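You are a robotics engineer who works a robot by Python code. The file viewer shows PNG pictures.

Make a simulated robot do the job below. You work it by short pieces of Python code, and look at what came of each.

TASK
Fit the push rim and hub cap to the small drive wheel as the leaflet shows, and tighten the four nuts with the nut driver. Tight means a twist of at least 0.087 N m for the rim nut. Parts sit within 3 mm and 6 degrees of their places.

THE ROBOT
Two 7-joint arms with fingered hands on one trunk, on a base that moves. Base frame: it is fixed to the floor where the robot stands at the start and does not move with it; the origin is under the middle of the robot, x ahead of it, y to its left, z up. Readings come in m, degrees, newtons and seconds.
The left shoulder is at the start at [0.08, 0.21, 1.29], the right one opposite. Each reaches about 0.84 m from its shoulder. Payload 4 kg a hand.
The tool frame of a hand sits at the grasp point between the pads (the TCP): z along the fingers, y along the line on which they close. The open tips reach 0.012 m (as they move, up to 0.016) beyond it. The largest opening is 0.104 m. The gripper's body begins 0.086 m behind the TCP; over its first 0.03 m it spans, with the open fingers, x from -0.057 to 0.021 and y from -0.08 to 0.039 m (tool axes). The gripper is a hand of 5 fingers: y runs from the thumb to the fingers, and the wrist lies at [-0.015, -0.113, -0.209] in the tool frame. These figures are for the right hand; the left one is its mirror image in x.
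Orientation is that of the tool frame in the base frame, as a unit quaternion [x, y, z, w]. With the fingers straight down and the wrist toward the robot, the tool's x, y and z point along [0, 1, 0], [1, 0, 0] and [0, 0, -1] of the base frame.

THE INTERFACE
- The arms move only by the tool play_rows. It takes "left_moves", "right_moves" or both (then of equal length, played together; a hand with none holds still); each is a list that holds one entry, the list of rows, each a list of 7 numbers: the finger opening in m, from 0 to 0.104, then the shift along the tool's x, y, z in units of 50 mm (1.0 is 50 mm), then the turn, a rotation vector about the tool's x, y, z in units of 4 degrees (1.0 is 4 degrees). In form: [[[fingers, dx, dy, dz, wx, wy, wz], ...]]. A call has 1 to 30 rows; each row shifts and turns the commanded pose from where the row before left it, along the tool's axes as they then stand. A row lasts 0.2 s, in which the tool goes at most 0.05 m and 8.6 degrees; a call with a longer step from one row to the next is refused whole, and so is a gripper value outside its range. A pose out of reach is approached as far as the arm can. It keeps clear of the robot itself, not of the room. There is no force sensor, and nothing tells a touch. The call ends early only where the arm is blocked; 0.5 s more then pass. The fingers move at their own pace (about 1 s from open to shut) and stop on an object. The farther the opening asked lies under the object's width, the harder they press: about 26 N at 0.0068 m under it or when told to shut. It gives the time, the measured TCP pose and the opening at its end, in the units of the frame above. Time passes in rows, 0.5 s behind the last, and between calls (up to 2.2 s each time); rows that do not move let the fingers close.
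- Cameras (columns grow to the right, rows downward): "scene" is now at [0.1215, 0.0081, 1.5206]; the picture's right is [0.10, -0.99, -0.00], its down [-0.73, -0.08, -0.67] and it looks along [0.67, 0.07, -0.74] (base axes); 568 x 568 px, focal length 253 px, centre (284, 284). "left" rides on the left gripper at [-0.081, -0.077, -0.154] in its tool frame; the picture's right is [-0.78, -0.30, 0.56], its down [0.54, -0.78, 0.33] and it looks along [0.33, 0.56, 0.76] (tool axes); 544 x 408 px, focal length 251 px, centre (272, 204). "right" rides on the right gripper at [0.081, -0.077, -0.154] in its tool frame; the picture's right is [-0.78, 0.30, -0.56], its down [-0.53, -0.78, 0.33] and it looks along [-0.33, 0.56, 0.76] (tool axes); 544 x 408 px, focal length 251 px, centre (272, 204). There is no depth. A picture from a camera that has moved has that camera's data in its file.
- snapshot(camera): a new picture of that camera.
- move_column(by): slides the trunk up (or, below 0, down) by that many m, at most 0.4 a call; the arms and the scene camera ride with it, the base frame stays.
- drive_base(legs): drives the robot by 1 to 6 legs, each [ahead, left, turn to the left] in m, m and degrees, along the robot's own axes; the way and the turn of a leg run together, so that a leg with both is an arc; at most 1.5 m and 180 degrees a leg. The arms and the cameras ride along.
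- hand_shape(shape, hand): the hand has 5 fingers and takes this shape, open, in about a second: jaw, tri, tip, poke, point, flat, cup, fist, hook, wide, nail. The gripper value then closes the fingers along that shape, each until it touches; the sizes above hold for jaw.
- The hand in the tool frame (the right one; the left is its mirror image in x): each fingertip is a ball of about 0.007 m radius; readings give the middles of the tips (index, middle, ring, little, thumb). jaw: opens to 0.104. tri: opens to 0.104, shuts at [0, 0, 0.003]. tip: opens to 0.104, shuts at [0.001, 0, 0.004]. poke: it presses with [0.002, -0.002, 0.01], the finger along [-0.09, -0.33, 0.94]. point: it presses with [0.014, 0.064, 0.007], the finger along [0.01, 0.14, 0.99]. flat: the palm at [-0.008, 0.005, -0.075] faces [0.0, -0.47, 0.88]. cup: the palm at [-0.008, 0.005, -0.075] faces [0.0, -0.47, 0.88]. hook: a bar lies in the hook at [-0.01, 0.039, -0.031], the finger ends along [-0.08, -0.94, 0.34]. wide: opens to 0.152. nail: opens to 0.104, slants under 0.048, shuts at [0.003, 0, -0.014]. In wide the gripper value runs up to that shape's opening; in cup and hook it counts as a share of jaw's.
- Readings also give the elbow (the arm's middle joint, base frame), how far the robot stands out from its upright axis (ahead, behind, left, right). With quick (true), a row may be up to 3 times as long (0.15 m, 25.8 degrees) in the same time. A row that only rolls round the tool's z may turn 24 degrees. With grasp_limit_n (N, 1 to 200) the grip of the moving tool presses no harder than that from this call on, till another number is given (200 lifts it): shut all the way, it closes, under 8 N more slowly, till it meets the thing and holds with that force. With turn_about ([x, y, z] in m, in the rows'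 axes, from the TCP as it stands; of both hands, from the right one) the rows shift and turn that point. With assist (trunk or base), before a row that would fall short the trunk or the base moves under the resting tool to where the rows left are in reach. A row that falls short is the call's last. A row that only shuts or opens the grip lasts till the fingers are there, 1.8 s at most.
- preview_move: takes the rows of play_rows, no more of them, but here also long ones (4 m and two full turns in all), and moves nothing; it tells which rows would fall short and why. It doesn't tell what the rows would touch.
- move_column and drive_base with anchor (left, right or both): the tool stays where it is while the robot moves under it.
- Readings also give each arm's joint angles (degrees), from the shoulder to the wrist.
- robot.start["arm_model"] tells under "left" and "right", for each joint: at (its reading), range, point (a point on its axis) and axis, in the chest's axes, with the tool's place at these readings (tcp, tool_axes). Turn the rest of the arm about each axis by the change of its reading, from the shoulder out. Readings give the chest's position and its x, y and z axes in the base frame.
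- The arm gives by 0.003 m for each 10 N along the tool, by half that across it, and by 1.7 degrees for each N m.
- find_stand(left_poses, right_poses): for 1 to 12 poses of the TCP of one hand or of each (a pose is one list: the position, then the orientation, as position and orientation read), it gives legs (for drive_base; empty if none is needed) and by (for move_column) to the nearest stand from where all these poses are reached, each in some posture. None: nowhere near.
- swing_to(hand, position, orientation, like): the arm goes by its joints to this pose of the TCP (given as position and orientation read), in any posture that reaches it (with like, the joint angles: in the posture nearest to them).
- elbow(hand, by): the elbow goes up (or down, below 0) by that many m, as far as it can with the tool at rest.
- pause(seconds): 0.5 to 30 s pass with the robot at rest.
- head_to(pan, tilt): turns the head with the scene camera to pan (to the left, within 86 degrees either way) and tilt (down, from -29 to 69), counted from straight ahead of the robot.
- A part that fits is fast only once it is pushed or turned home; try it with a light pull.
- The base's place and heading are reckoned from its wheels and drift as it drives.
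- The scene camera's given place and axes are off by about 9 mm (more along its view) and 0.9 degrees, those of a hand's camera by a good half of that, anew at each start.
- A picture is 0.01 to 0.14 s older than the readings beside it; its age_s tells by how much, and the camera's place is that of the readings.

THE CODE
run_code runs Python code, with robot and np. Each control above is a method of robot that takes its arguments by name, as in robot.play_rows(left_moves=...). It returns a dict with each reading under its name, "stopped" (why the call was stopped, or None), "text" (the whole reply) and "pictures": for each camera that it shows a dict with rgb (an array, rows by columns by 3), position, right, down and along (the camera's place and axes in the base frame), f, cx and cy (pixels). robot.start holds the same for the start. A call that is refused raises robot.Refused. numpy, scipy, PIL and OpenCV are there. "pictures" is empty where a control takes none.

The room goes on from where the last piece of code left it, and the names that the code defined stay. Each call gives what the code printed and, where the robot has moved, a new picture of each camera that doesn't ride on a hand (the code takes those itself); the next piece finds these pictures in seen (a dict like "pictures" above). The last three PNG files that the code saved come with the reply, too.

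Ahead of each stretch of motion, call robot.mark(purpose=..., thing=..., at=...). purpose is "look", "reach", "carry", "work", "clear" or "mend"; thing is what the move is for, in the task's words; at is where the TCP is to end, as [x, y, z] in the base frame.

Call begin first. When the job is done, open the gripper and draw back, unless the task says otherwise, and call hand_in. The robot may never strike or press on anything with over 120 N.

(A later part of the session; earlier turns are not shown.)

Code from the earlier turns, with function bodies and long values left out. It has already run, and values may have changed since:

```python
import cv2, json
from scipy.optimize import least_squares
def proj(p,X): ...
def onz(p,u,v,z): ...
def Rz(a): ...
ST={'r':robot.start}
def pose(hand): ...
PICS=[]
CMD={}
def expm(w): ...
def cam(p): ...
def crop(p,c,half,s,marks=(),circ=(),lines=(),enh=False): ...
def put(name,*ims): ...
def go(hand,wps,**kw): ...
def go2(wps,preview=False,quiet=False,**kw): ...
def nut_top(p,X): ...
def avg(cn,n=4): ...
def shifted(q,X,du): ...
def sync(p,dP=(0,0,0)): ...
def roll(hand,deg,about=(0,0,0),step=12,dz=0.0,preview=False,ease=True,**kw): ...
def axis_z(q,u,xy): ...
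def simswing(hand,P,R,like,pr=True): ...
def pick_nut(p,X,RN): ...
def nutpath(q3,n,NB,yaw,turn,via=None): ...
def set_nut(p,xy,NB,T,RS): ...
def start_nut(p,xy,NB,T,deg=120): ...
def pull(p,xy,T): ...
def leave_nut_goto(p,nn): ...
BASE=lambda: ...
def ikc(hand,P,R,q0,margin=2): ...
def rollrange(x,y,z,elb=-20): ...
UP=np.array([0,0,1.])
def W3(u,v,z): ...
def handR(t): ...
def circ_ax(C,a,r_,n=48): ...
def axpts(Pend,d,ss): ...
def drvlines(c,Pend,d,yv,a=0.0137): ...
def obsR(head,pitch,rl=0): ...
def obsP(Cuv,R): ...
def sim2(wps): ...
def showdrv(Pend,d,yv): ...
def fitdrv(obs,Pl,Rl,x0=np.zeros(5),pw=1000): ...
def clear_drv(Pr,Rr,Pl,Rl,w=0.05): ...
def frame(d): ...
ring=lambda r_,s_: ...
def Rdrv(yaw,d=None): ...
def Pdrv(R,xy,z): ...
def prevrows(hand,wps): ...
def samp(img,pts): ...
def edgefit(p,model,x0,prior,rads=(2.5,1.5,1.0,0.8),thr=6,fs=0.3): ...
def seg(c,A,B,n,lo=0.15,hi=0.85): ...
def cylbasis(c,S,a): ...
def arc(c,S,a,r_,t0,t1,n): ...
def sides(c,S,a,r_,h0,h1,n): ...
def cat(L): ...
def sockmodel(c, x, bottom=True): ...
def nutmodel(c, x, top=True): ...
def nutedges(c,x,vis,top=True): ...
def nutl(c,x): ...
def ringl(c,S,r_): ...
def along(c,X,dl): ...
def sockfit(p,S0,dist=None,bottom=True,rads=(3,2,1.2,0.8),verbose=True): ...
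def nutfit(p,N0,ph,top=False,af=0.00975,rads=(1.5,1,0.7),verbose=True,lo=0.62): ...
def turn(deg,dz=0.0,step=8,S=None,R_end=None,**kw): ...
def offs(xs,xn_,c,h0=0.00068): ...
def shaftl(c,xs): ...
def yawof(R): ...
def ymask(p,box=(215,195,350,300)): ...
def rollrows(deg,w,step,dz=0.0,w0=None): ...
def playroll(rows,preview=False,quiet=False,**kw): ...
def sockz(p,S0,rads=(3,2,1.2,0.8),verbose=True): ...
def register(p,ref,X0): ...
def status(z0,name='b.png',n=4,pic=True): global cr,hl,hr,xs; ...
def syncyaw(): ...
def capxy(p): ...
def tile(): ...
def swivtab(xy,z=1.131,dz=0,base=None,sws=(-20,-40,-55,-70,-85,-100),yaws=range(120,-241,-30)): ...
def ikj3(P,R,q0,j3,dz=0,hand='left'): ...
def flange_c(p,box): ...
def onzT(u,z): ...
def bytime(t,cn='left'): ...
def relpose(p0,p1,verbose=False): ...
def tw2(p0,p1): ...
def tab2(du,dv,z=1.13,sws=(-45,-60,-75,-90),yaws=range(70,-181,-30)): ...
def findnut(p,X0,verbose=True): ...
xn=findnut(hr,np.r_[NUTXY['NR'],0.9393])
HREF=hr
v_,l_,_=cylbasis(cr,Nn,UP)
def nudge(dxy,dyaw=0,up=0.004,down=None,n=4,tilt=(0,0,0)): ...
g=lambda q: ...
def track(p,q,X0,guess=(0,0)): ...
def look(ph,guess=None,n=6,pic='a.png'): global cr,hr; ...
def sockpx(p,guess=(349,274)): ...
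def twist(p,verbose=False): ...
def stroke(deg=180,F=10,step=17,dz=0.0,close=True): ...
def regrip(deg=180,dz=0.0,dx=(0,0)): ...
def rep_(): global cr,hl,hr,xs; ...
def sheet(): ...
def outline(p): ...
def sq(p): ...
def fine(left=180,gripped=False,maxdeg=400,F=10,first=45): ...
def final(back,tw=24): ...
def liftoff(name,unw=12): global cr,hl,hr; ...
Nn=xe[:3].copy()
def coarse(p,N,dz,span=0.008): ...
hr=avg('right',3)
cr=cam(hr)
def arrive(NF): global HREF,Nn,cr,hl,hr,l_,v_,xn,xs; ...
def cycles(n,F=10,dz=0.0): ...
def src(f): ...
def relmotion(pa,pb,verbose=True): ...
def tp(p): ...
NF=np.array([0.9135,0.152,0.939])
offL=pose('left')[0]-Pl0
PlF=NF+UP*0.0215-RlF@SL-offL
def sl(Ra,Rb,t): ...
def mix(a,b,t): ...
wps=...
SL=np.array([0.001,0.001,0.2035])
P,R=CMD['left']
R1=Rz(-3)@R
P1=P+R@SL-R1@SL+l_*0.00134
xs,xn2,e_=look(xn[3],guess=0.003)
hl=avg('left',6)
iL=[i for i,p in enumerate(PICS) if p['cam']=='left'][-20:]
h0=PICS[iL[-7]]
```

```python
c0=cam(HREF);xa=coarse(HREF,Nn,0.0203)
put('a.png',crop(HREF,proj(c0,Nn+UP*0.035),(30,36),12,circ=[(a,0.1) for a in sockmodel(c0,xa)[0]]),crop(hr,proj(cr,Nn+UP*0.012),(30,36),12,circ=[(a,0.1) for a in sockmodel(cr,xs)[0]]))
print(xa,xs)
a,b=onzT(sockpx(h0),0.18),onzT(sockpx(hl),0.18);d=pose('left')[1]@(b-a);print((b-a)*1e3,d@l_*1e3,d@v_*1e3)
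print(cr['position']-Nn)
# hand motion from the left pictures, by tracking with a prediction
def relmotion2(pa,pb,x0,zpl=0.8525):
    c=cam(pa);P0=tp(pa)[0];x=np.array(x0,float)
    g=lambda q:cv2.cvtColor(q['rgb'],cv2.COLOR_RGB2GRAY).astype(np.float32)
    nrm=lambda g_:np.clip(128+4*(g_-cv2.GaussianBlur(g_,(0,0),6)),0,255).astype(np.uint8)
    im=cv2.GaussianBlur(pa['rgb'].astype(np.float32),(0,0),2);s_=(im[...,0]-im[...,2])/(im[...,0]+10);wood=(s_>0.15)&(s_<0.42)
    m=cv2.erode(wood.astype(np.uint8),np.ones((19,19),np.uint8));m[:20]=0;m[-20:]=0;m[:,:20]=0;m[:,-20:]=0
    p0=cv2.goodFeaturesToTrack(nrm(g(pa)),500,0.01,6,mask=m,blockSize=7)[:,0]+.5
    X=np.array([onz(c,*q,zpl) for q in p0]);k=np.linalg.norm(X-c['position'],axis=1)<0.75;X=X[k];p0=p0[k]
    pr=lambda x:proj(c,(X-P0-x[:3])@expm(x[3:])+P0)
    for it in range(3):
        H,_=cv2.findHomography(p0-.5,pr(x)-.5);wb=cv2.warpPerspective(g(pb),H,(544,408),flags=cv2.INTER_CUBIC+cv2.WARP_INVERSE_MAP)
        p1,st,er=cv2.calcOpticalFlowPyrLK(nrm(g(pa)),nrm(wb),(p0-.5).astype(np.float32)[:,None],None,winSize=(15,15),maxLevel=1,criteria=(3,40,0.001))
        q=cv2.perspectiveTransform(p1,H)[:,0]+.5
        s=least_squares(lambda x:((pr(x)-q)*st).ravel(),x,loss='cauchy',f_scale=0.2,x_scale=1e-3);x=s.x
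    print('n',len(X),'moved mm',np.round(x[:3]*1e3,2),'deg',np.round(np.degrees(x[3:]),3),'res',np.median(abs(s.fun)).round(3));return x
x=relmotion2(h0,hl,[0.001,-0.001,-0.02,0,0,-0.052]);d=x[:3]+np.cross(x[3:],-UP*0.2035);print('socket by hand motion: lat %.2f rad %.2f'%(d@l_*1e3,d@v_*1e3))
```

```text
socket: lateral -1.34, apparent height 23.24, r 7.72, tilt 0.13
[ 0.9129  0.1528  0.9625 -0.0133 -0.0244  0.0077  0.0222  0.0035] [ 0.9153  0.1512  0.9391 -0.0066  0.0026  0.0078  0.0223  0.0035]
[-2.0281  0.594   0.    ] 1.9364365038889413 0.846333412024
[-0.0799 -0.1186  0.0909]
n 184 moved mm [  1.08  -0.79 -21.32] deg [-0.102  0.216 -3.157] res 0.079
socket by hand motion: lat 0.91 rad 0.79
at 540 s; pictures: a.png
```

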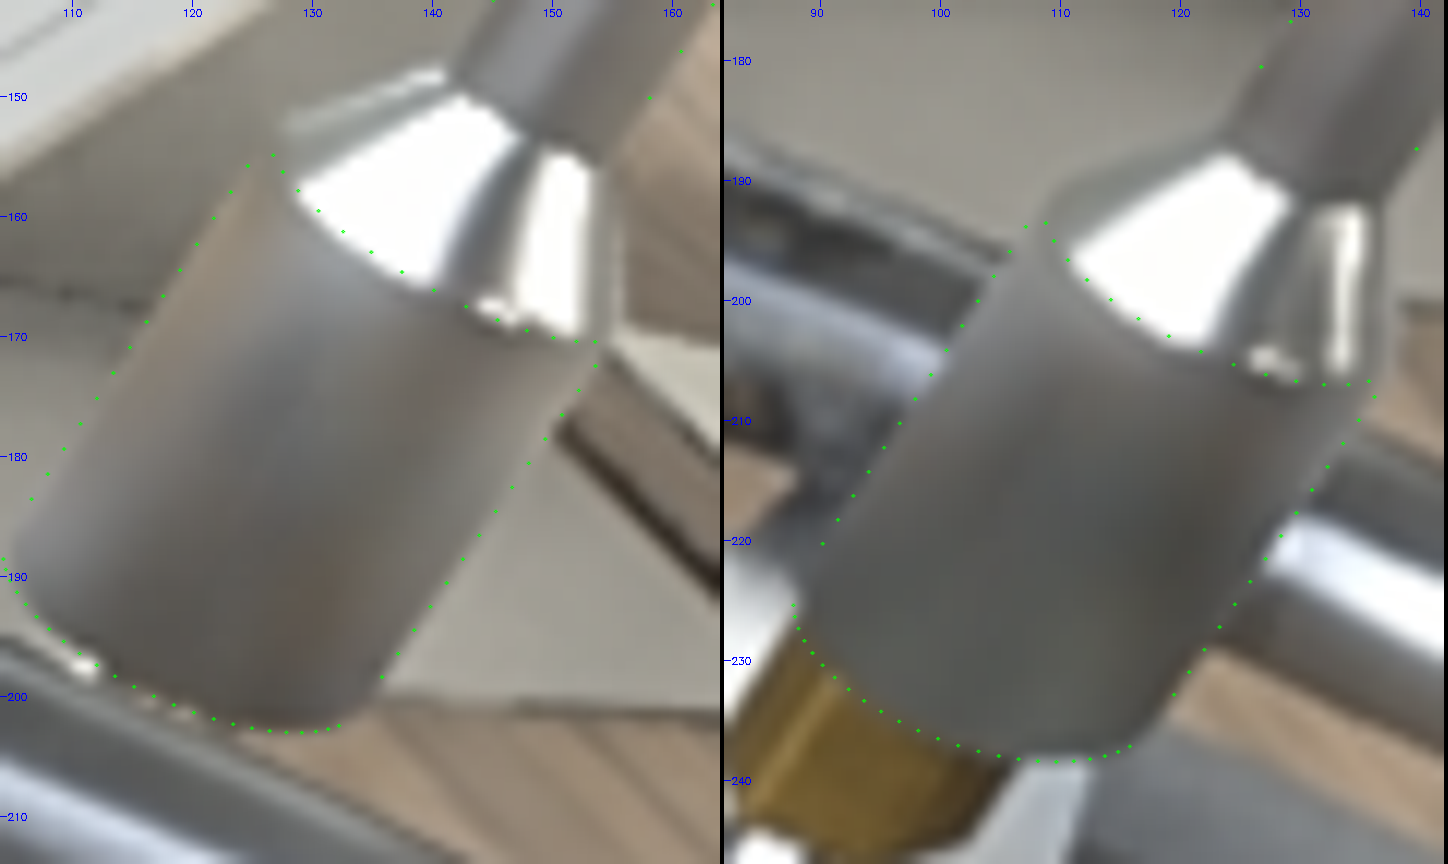

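```python
nudge(-l_*0.0016-v_*0.0024,5,up=0.002,down=0.005)
xs,xn2,e_=look(xn[3],guess=-0.001)
hl=avg('left',6);print(sockpx(hl),twist(hl),capxy(hl),ST['r']['left_fingertips'])
```

```text
left t 542.1 P [0.9124 0.152  1.1424] rpy [-0.04  0.25 21.09] w 0.0187 q [53.8, 51.5, -91.4, 114.0, 20.9, -86.1, 61.1]
   read-cmd mm [-7.1 -7.4  1.5] deg [-0.12  0.22  0.1 ]
  socket-nut: lateral 2.63 mm, apparent height -1.33 mm, r 7.71, tilt -0.13; nut phase -8.1, dl 0.02 dz -0.07
  if touching: lateral 2.63 radial 3.16 mm
[350.856  273.1957] 5.936320241924849 (array([264.6264, 243.0369]), np.int32(1559)) [[-0.01, 0.0166, 0.0039], [0.0072, 0.0164, 0.0036], [0.0244, -0.0053, -0.0662], [0.0373, -0.0055, -0.0711], [-0.0011, -0.0227, 0.003]]
at 542 s; pictures: scene, a.png
```

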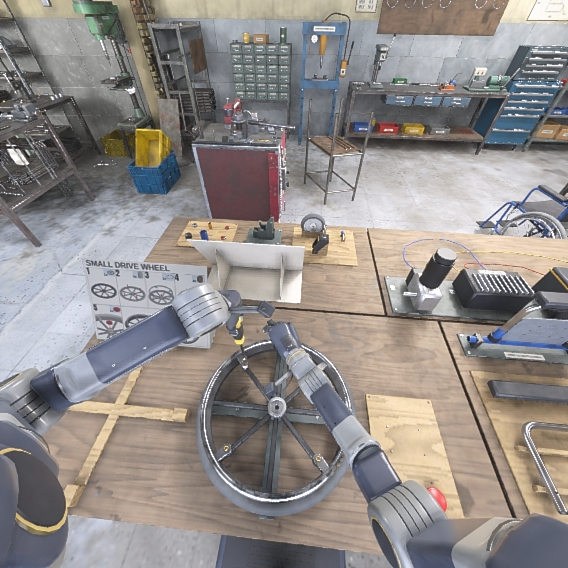

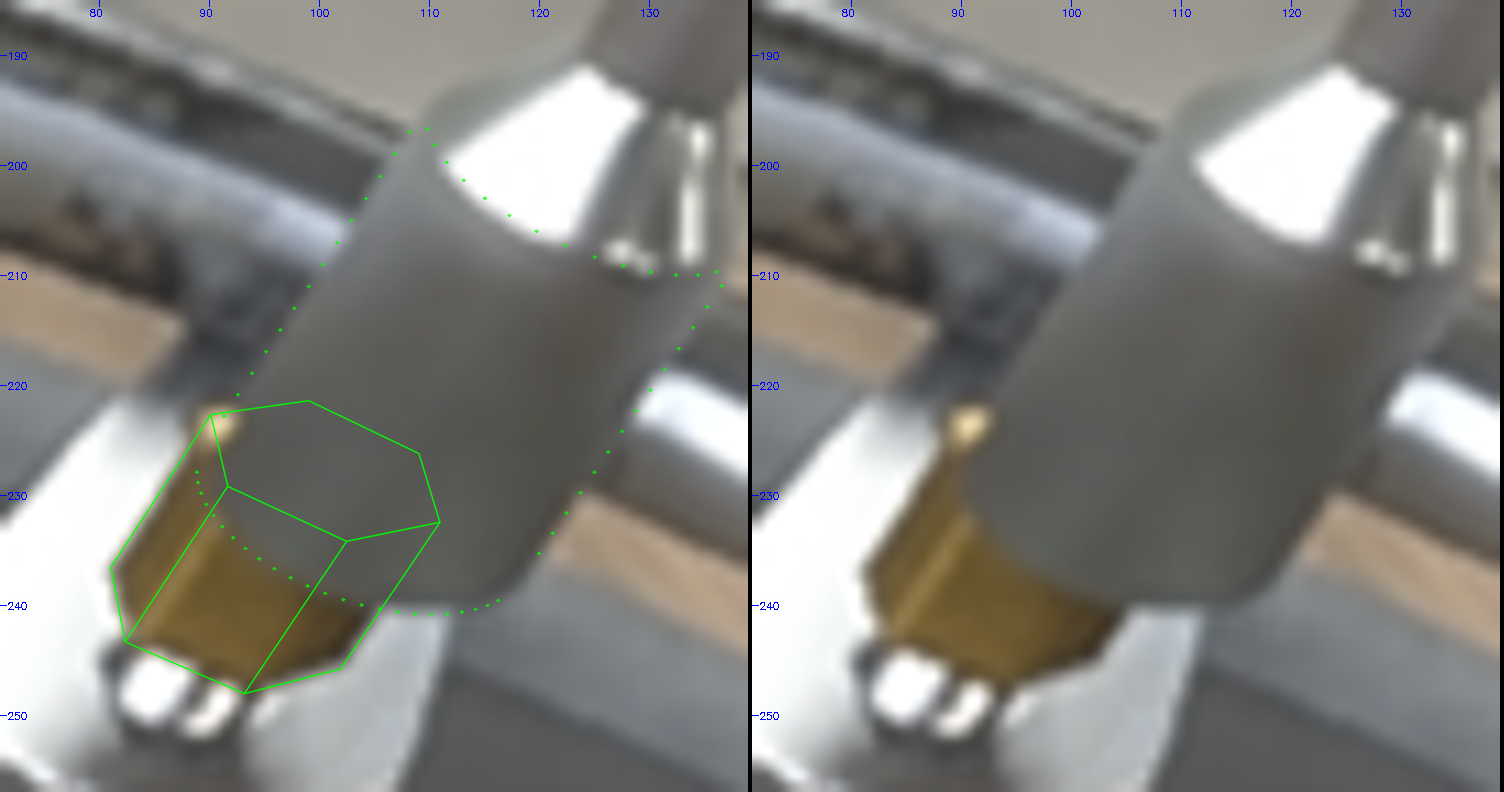

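```python
nudge(-e_,0,up=0.003,down=0.0012,n=2)
xs,xn2,e_=look(xn[3],guess=0.001)
hl=avg('left',6);print(sockpx(hl),twist(hl),capxy(hl),ST['r']['left_fingertips'])
```

```text
left t 543.2 P [0.911  0.1572 1.1444] rpy [-0.04  0.25 21.09] w 0.0197 q [54.7, 51.7, -91.2, 114.4, 21.4, -86.0, 60.4]
   read-cmd mm [-8.1 -6.2  1.7] deg [-0.12  0.22  0.1 ]
  socket-nut: lateral -0.68 mm, apparent height 2.90 mm, r 7.53, tilt -0.24; nut phase -8.3, dl 0.03 dz -0.06
  if touching: lateral -0.68 radial -3.49 mm
[350.7712 273.1926] 12.886713478252547 (array([264.566 , 242.4516]), np.int32(1530)) [[-0.0086, 0.0184, 0.0041], [0.0093, 0.016, 0.005], [0.0244, -0.0053, -0.0662], [0.0373, -0.0055, -0.0711], [-0.0018, -0.0221, 0.0023]]
at 543 s; pictures: scene, a.png
```

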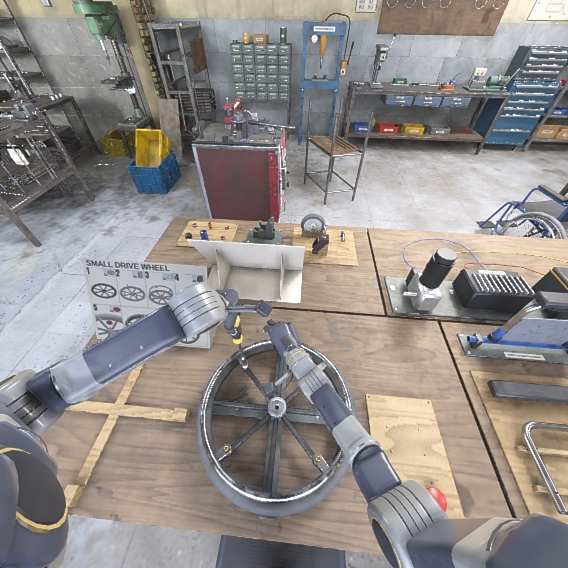

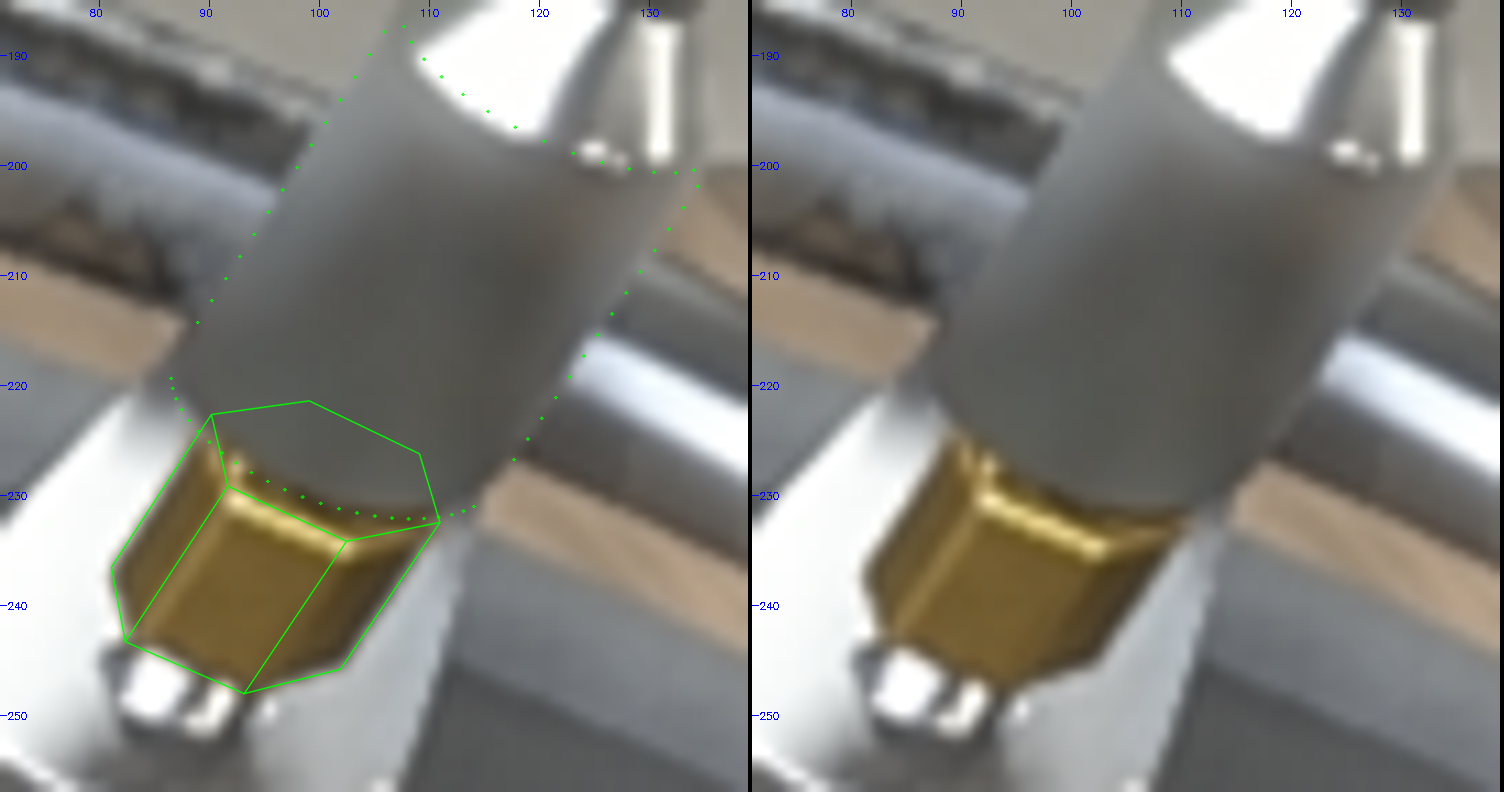

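```python
iL=[i for i,p in enumerate(PICS) if p['cam']=='left'];hprev=PICS[iL[-7]]
x=relmotion2(hprev,hl,[0,0.004,0.0018,0,0,0]);d=x[:3]+np.cross(x[3:],-UP*0.2035);print('socket by hand motion: lat %.2f rad %.2f z %.2f'%(d@l_*1e3,d@v_*1e3,d[2]*1e3))
rad=np.clip(3.16+d@v_*1e3,-1.5,0.0);print('radial est',rad)
P,R=CMD['left'];P1=P+l_*0.0006-v_*rad*1e-3
go('left',[dict(P=P1,n=1),dict(P=P1-UP*0.0042,n=4)])
xs,xn2,e_=look(xn[3],guess=-0.001)
hl=avg('left',6);print(sockpx(hl),twist(hl),capxy(hl),ST['r']['left_fingertips'])
```

```text
n 221 moved mm [-1.38  4.35  2.49] deg [ 0.004 -0.044 -0.004] res 0.063
socket by hand motion: lat -3.45 rad -2.94 z 2.49
radial est 0.0
left t 544.5 P [0.9129 0.1563 1.1416] rpy [-0.06  0.09 21.09] w 0.0201 q [54.7, 51.3, -91.6, 113.9, 20.9, -85.4, 60.5]
   read-cmd mm [-6.7 -6.8  3.1] deg [-0.09  0.06  0.1 ]
  socket-nut: lateral -0.25 mm, apparent height 0.15 mm, r 7.41, tilt -0.14; nut phase -7.3, dl 0.03 dz -0.12
  if touching: lateral -0.25 radial 0.84 mm
[350.3464 273.4533] 6.346526911297462 (array([263.3765, 243.1216]), np.int32(1522)) [[-0.0077, 0.0168, 0.0037], [0.0092, 0.0172, 0.0035], [0.0244, -0.0053, -0.0662], [0.0373, -0.0055, -0.0711], [0.0, -0.0228, 0.0031]]
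at 545 s; pictures: scene, a.png
```

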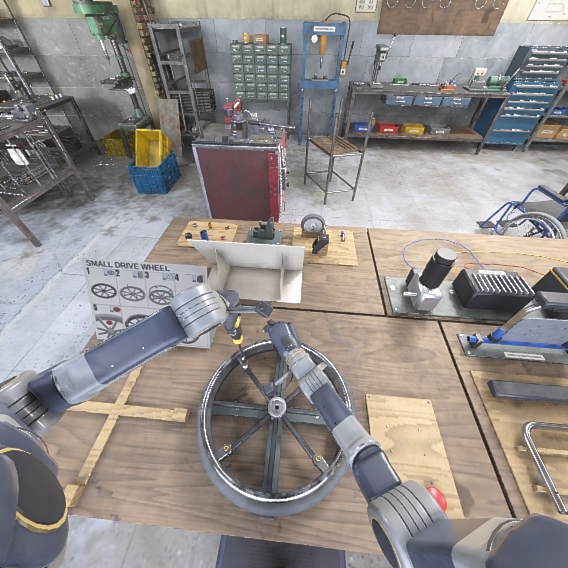

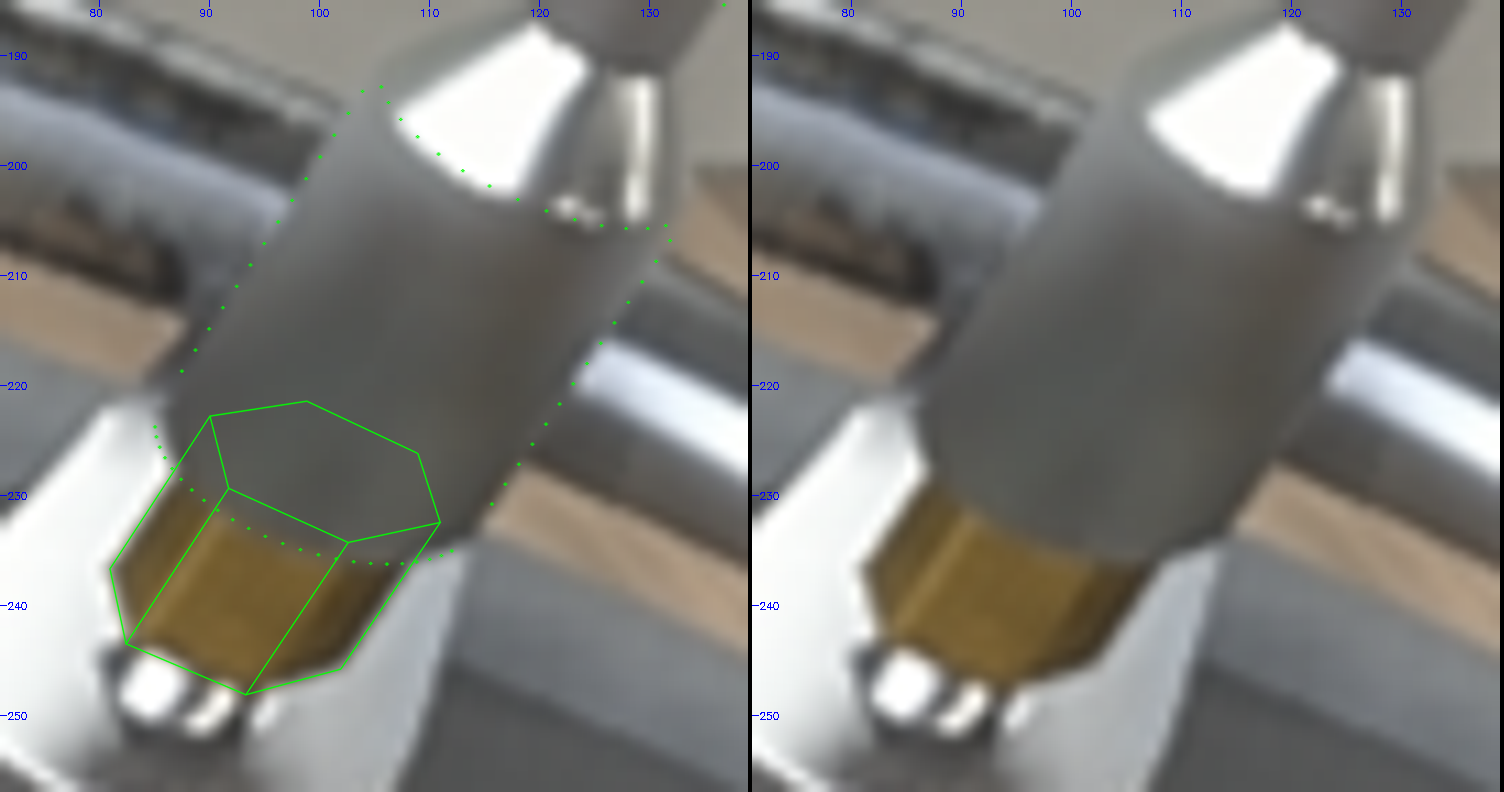

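```python
nudge(-e_*1.05,-2,up=0.0032,down=0.0036)
xs,xn2,e_=look(xn[3],guess=-0.001)
hl=avg('left',6);print(sockpx(hl),twist(hl),capxy(hl),ST['r']['left_fingertips'])
```

```text
left t 546.0 P [0.9127 0.158  1.1423] rpy [-0.09 -0.07 19.28] w 0.0201 q [55.7, 52.3, -92.5, 114.1, 21.9, -83.6, 59.4]
   read-cmd mm [-7.6 -5.7  4.2] deg [-0.07 -0.09  0.28]
  socket-nut: lateral 0.20 mm, apparent height 0.51 mm, r 7.45, tilt 0.22; nut phase -8.1, dl 0.03 dz -0.16
  if touching: lateral 0.20 radial 0.26 mm
[350.6774 273.2566] 3.8888235810970606 (array([263.3404, 243.0687]), np.int32(1535)) [[-0.0077, 0.0168, 0.0037], [0.0092, 0.0172, 0.0035], [0.0244, -0.0053, -0.0662], [0.0373, -0.0055, -0.0711], [0.0, -0.0228, 0.0031]]
at 546 s; pictures: scene, a.png
```

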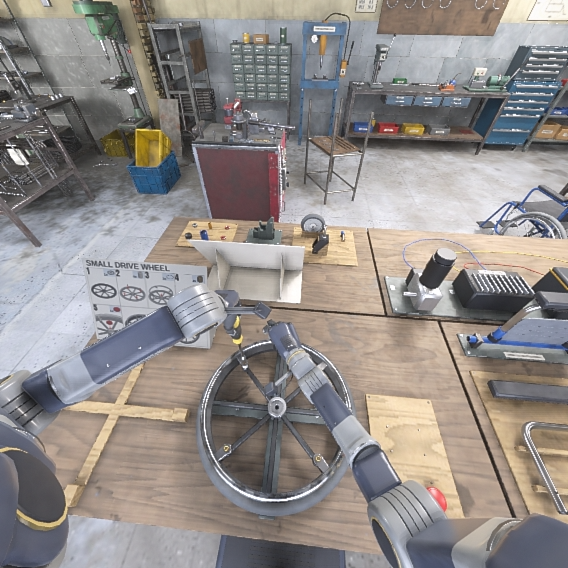

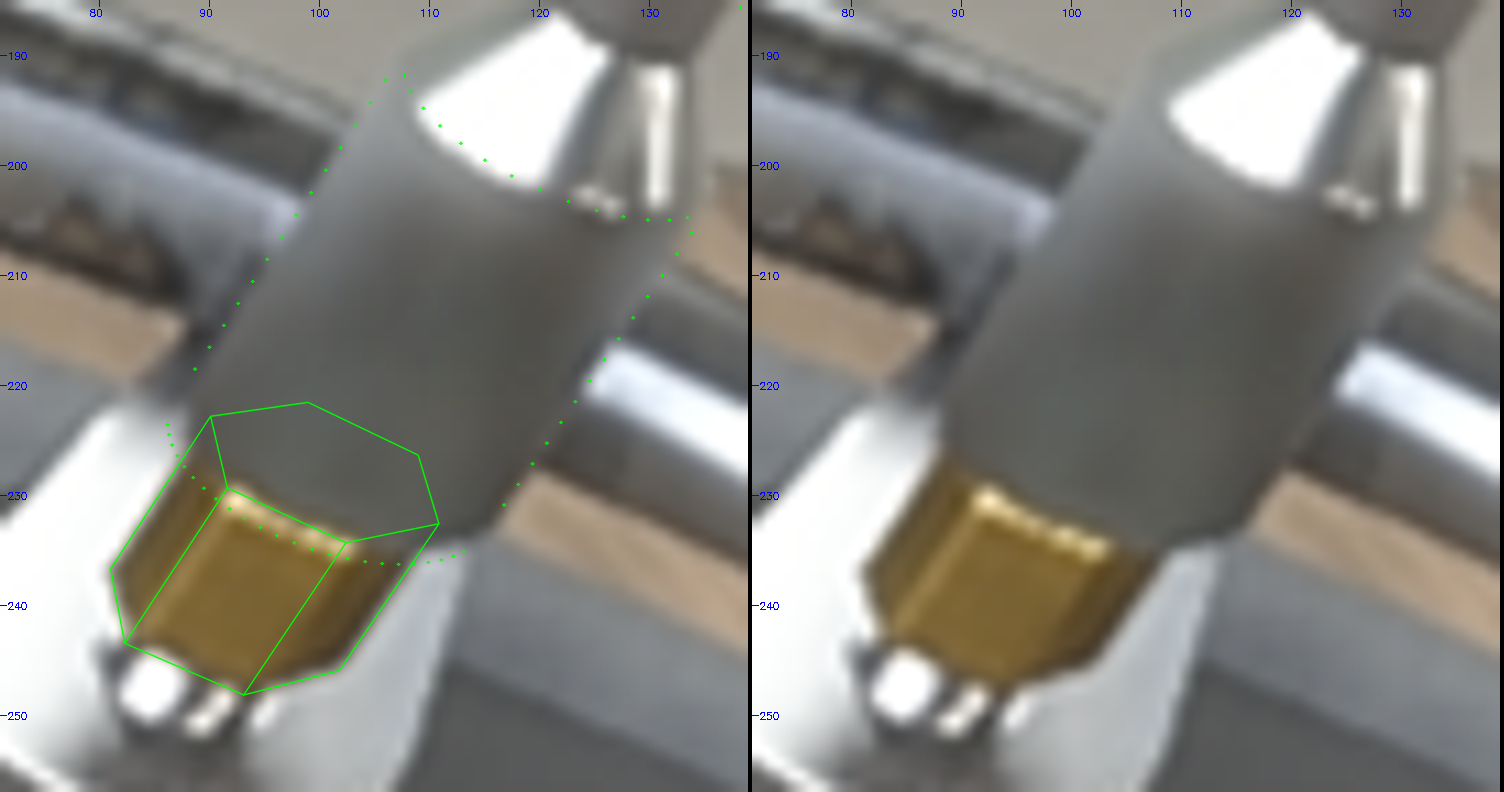

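```python
hB=hr
nudge(-l_*0.00030+v_*0.00042,-1,up=0.0032,down=0.0032)
xs,xn2,e_=look(xn[3],guess=-0.001)
hl=avg('left',6);print(sockpx(hl),twist(hl),capxy(hl),ST['r']['left_fingertips'])
```

```text
left t 547.5 P [0.9123 0.1575 1.1422] rpy [-0.07  0.09 18.39] w 0.0201 q [56.1, 52.4, -92.5, 114.1, 22.5, -83.0, 58.4]
   read-cmd mm [-7.5 -6.   4.1] deg [-0.09  0.07  0.39]
  socket-nut: lateral -0.99 mm, apparent height 0.45 mm, r 7.52, tilt -0.06; nut phase -6.7, dl 0.04 dz -0.07
  if touching: lateral -0.99 radial 0.36 mm
[350.2978 273.522 ] 6.2343761836698866 (array([263.4097, 243.1821]), np.int32(1529)) [[-0.0077, 0.0168, 0.0037], [0.0092, 0.0172, 0.0035], [0.0244, -0.0053, -0.0662], [0.0373, -0.0055, -0.0711], [0.0, -0.0228, 0.0031]]
at 548 s; pictures: scene, a.png
```

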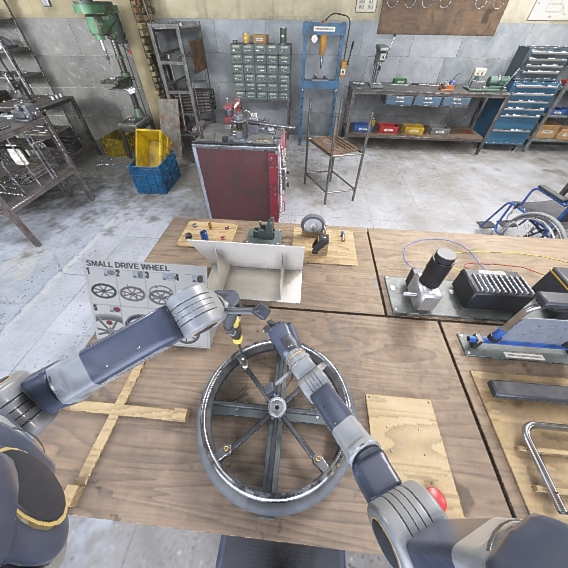

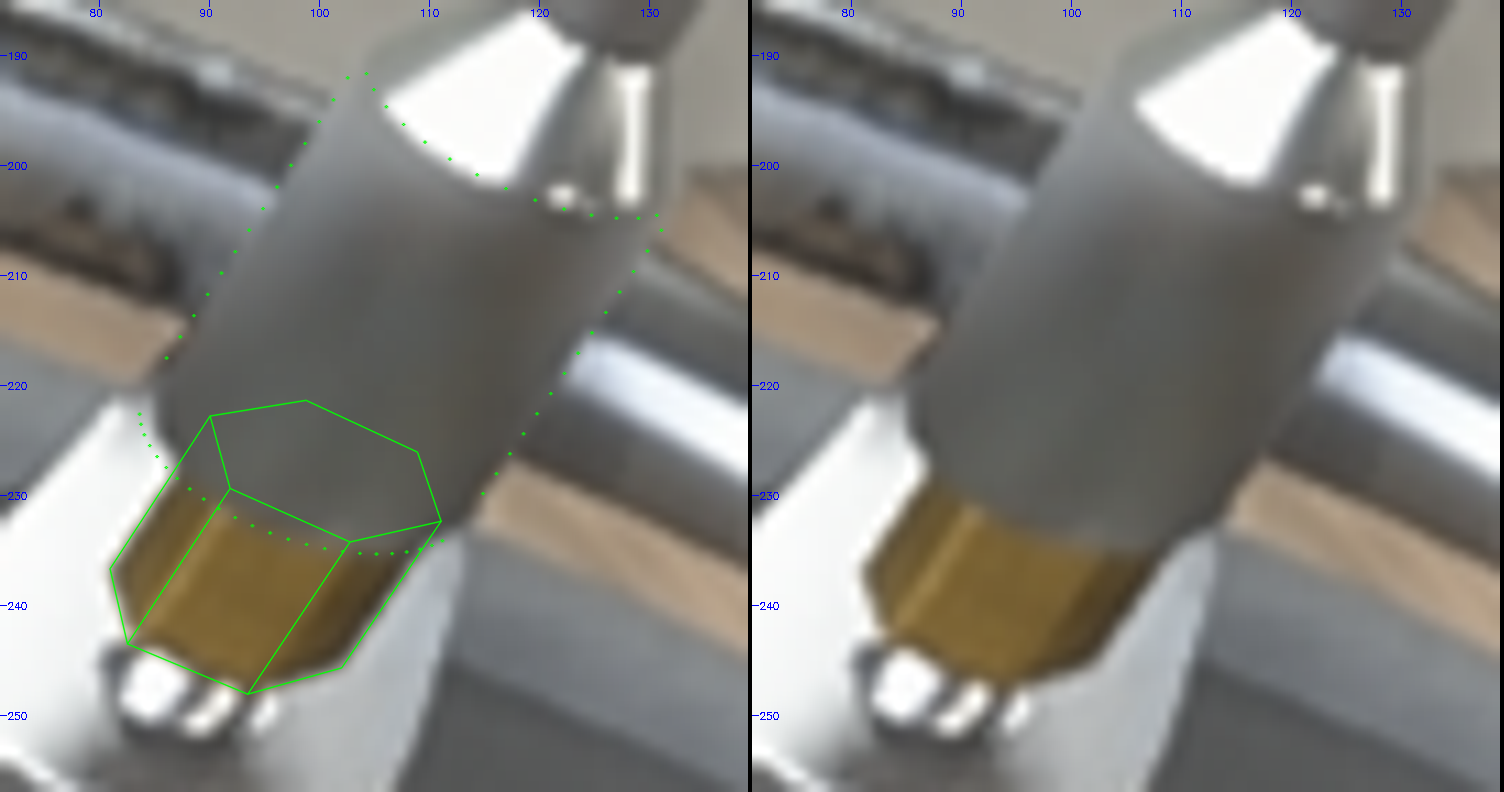

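```python
P,R=CMD['left'];S=P+R@SL
def at(dl,dv,dz,dy):
    R1=Rz(dy)@R;return dict(P=S+l_*dl*1e-3+v_*dv*1e-3+UP*dz*1e-3-R1@SL,R=R1)
go('left',[dict(at(0.5,-0.1,0.9,4),n=2),dict(at(1.0,-0.2,0.9,9),n=2),dict(at(1.3,-0.25,0.9,-8),n=5)])
xs,xn2,e_=look(xn[3],guess=-0.001)
hl=avg('left',6);print(sockpx(hl),twist(hl),capxy(hl),ST['r']['left_fingertips'])
```

```text
left t 549.8 P [0.9137 0.156  1.1417] rpy [-0.01 -0.16 10.39] w 0.0201 q [59.0, 53.9, -93.7, 113.9, 26.8, -76.7, 50.4]
   read-cmd mm [-7.1 -7.1  2.7] deg [ 0.01 -0.16  0.39]
  socket-nut: lateral -0.12 mm, apparent height 0.17 mm, r 7.46, tilt -0.06; nut phase -7.2, dl 0.04 dz -0.11
  if touching: lateral -0.12 radial 0.80 mm
[350.8768 273.8379] 6.05167891518243 (array([263.0879, 243.3465]), np.int32(1524)) [[-0.0077, 0.0168, 0.0037], [0.0092, 0.0172, 0.0035], [0.0244, -0.0053, -0.0662], [0.0373, -0.0055, -0.0711], [0.0009, -0.0225, 0.003]]
at 550 s; pictures: scene, a.png
```

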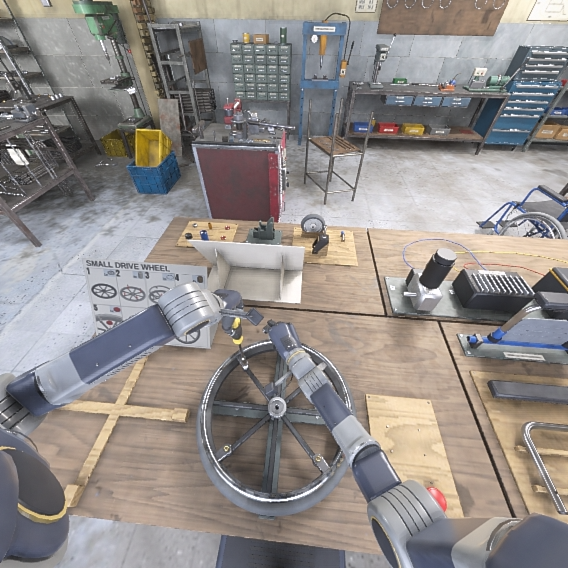

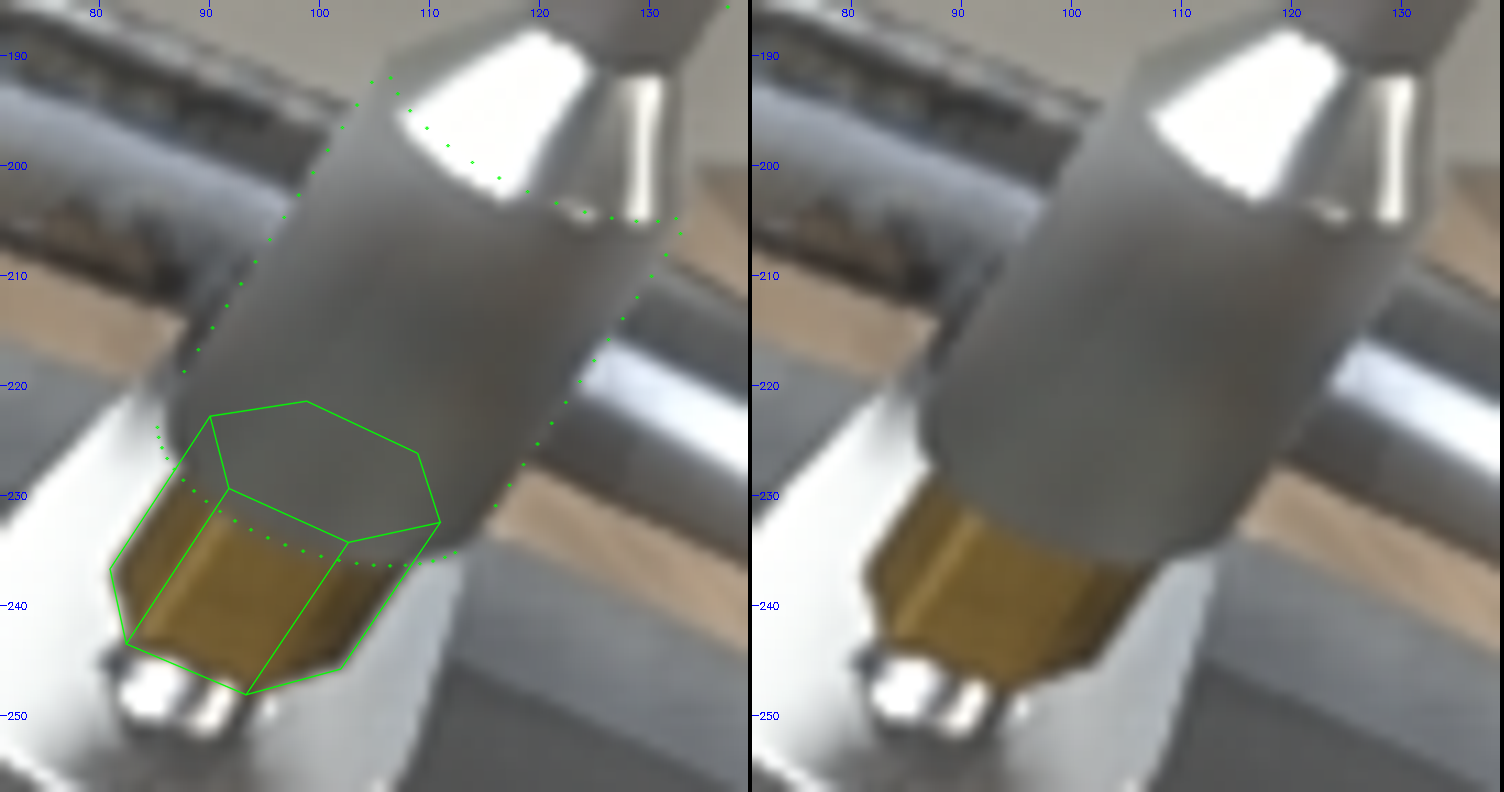

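```python
SL=np.array([-0.003,0.0015,0.2035]);P,R=CMD['left'];S=P+R@SL
go('left',[dict(at(0.1,-0.4,0,5),n=2),dict(at(0.15,-1.2,-0.2,11),n=5)])
xs,xn2,e_=look(xn[3],guess=-0.001)
hl=avg('left',6);print(sockpx(hl),twist(hl),capxy(hl),ST['r']['left_fingertips'])
```

```text
left t 551.5 P [0.9141 0.1564 1.1418] rpy [-0.29  0.22 21.19] w 0.0201 q [54.6, 51.1, -91.6, 113.6, 20.6, -85.3, 60.5]
   read-cmd mm [-7.1 -7.2  3. ] deg [-0.35  0.1   0.19]
  socket-nut: lateral -0.33 mm, apparent height -0.03 mm, r 7.47, tilt -0.41; nut phase -6.5, dl 0.02 dz -0.06
  if touching: lateral -0.33 radial 1.12 mm
[350.5526 274.52  ] 5.379167774289074 (array([262.8223, 243.0495]), np.int32(1514)) [[-0.0077, 0.0168, 0.0037], [0.0101, 0.0171, 0.0036], [0.0244, -0.0053, -0.0662], [0.0373, -0.0055, -0.0711], [0.0009, -0.0225, 0.003]]
at 552 s; pictures: scene, a.png
```

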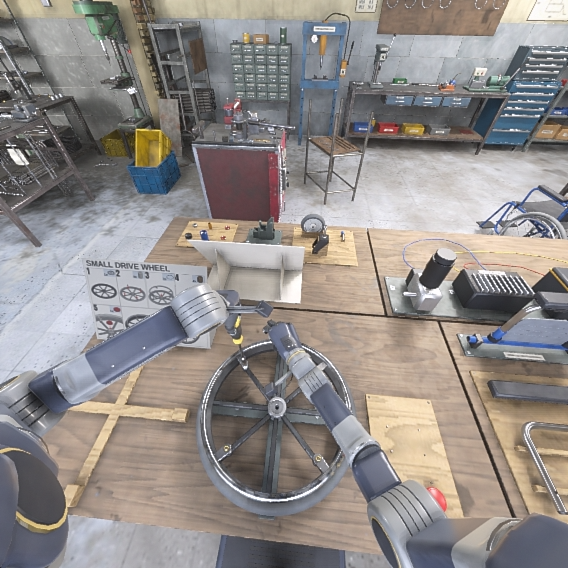

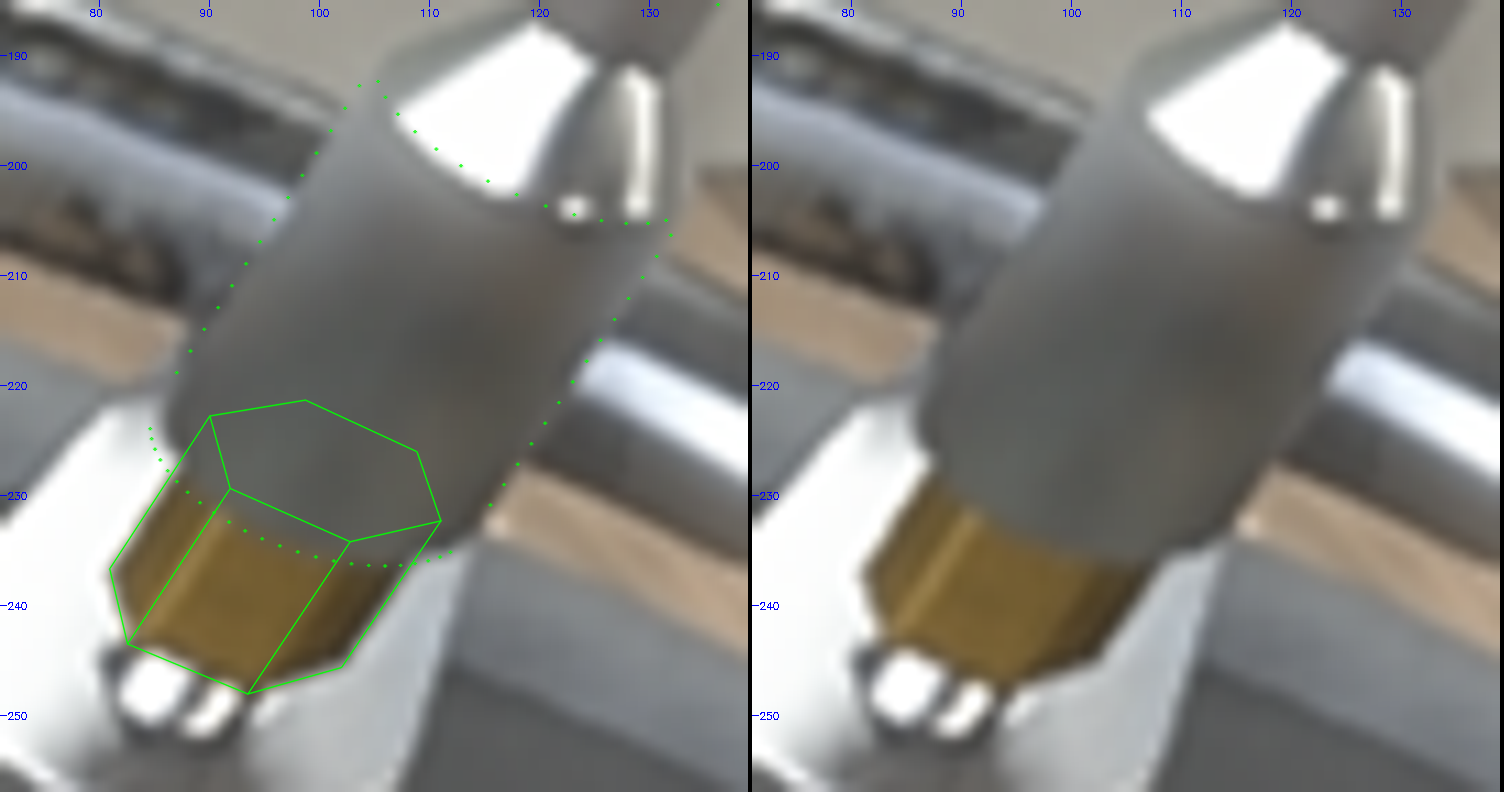

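```python
P,R=CMD['left'];S=P+R@SL
go('left',[dict(at(0,0.5,-0.3,-12),n=2),dict(at(0,0.8,-0.3,-40),n=5),dict(at(0,0.8,-0.3,-66),n=5)])
xs,xn2,e_=look(xn[3],guess=-0.001)
hl=avg('left',6);print(sockpx(hl),twist(hl),capxy(hl),ST['r']['left_fingertips'])
```

```text
left t 554.3 P [0.9164 0.1567 1.1406] rpy [ -0.11   0.04 -44.72] w 0.0201 q [62.2, 67.1, -93.6, 98.1, 82.2, -55.6, -26.1]
   read-cmd mm [-7.8 -7.2  2.1] deg [-0.04  0.11  0.28]
  socket-nut: lateral -0.07 mm, apparent height -0.08 mm, r 7.44, tilt -0.30; nut phase 3.6, dl 0.03 dz -0.41
  if touching: lateral -0.07 radial 1.18 mm
[352.2469 271.1764] 9.990206789830006 (array([263.2875, 243.2115]), np.int32(1435)) [[-0.0077, 0.0168, 0.0037], [0.0101, 0.0171, 0.0036], [0.0244, -0.0053, -0.0662], [0.0373, -0.0055, -0.0711], [0.0006, -0.0213, 0.003]]
at 554 s; pictures: scene, a.png
```

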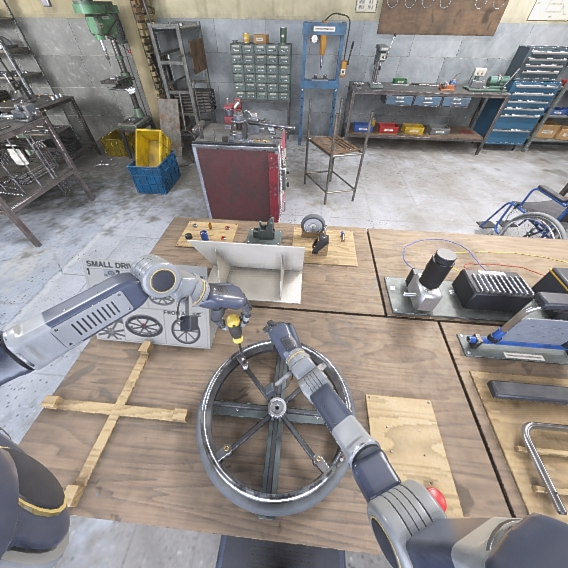

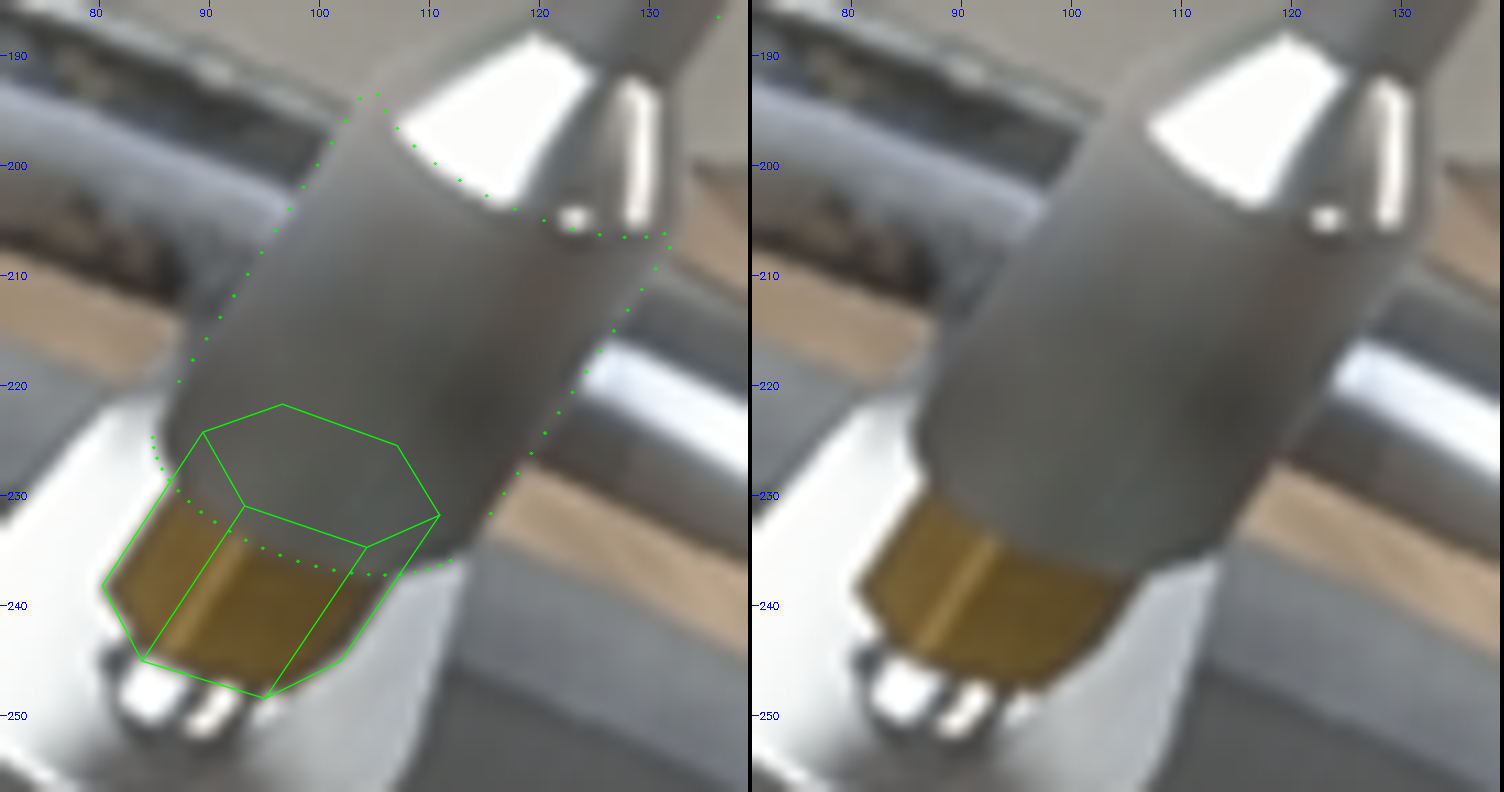

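```python
P,R=CMD['left'];S=P+R@SL
go('left',[dict(at(-0.3,0.3,-0.5,7),n=2),dict(at(-0.5,0.5,-3.0,11),n=4)])
xs,xn2,e_=look(np.radians(6),guess=-0.002)
hl=avg('left',6);print(sockpx(hl),twist(hl),capxy(hl),ST['r']['left_fingertips'])
```

```text
left t 555.8 P [0.9148 0.1566 1.1382] rpy [ -0.04   0.41 -34.05] w 0.0201 q [63.8, 66.0, -95.4, 102.6, 70.8, -53.9, -8.9]
   read-cmd mm [-8.1 -7.3  2.7] deg [ 0.2   0.36 -0.05]
  socket-nut: lateral -0.25 mm, apparent height -2.50 mm, r 7.47, tilt -0.03; nut phase 10.4, dl 0.09 dz -0.21
  if touching: lateral -0.25 radial 4.99 mm
[350.7918 271.0286] 8.216280972242776 (array([263.3782, 243.2864]), np.int32(1437)) [[-0.0077, 0.0168, 0.0037], [0.0101, 0.0171, 0.0036], [0.0244, -0.0053, -0.0662], [0.0373, -0.0055, -0.0711], [0.0006, -0.0213, 0.003]]
at 556 s; pictures: scene, a.png
```

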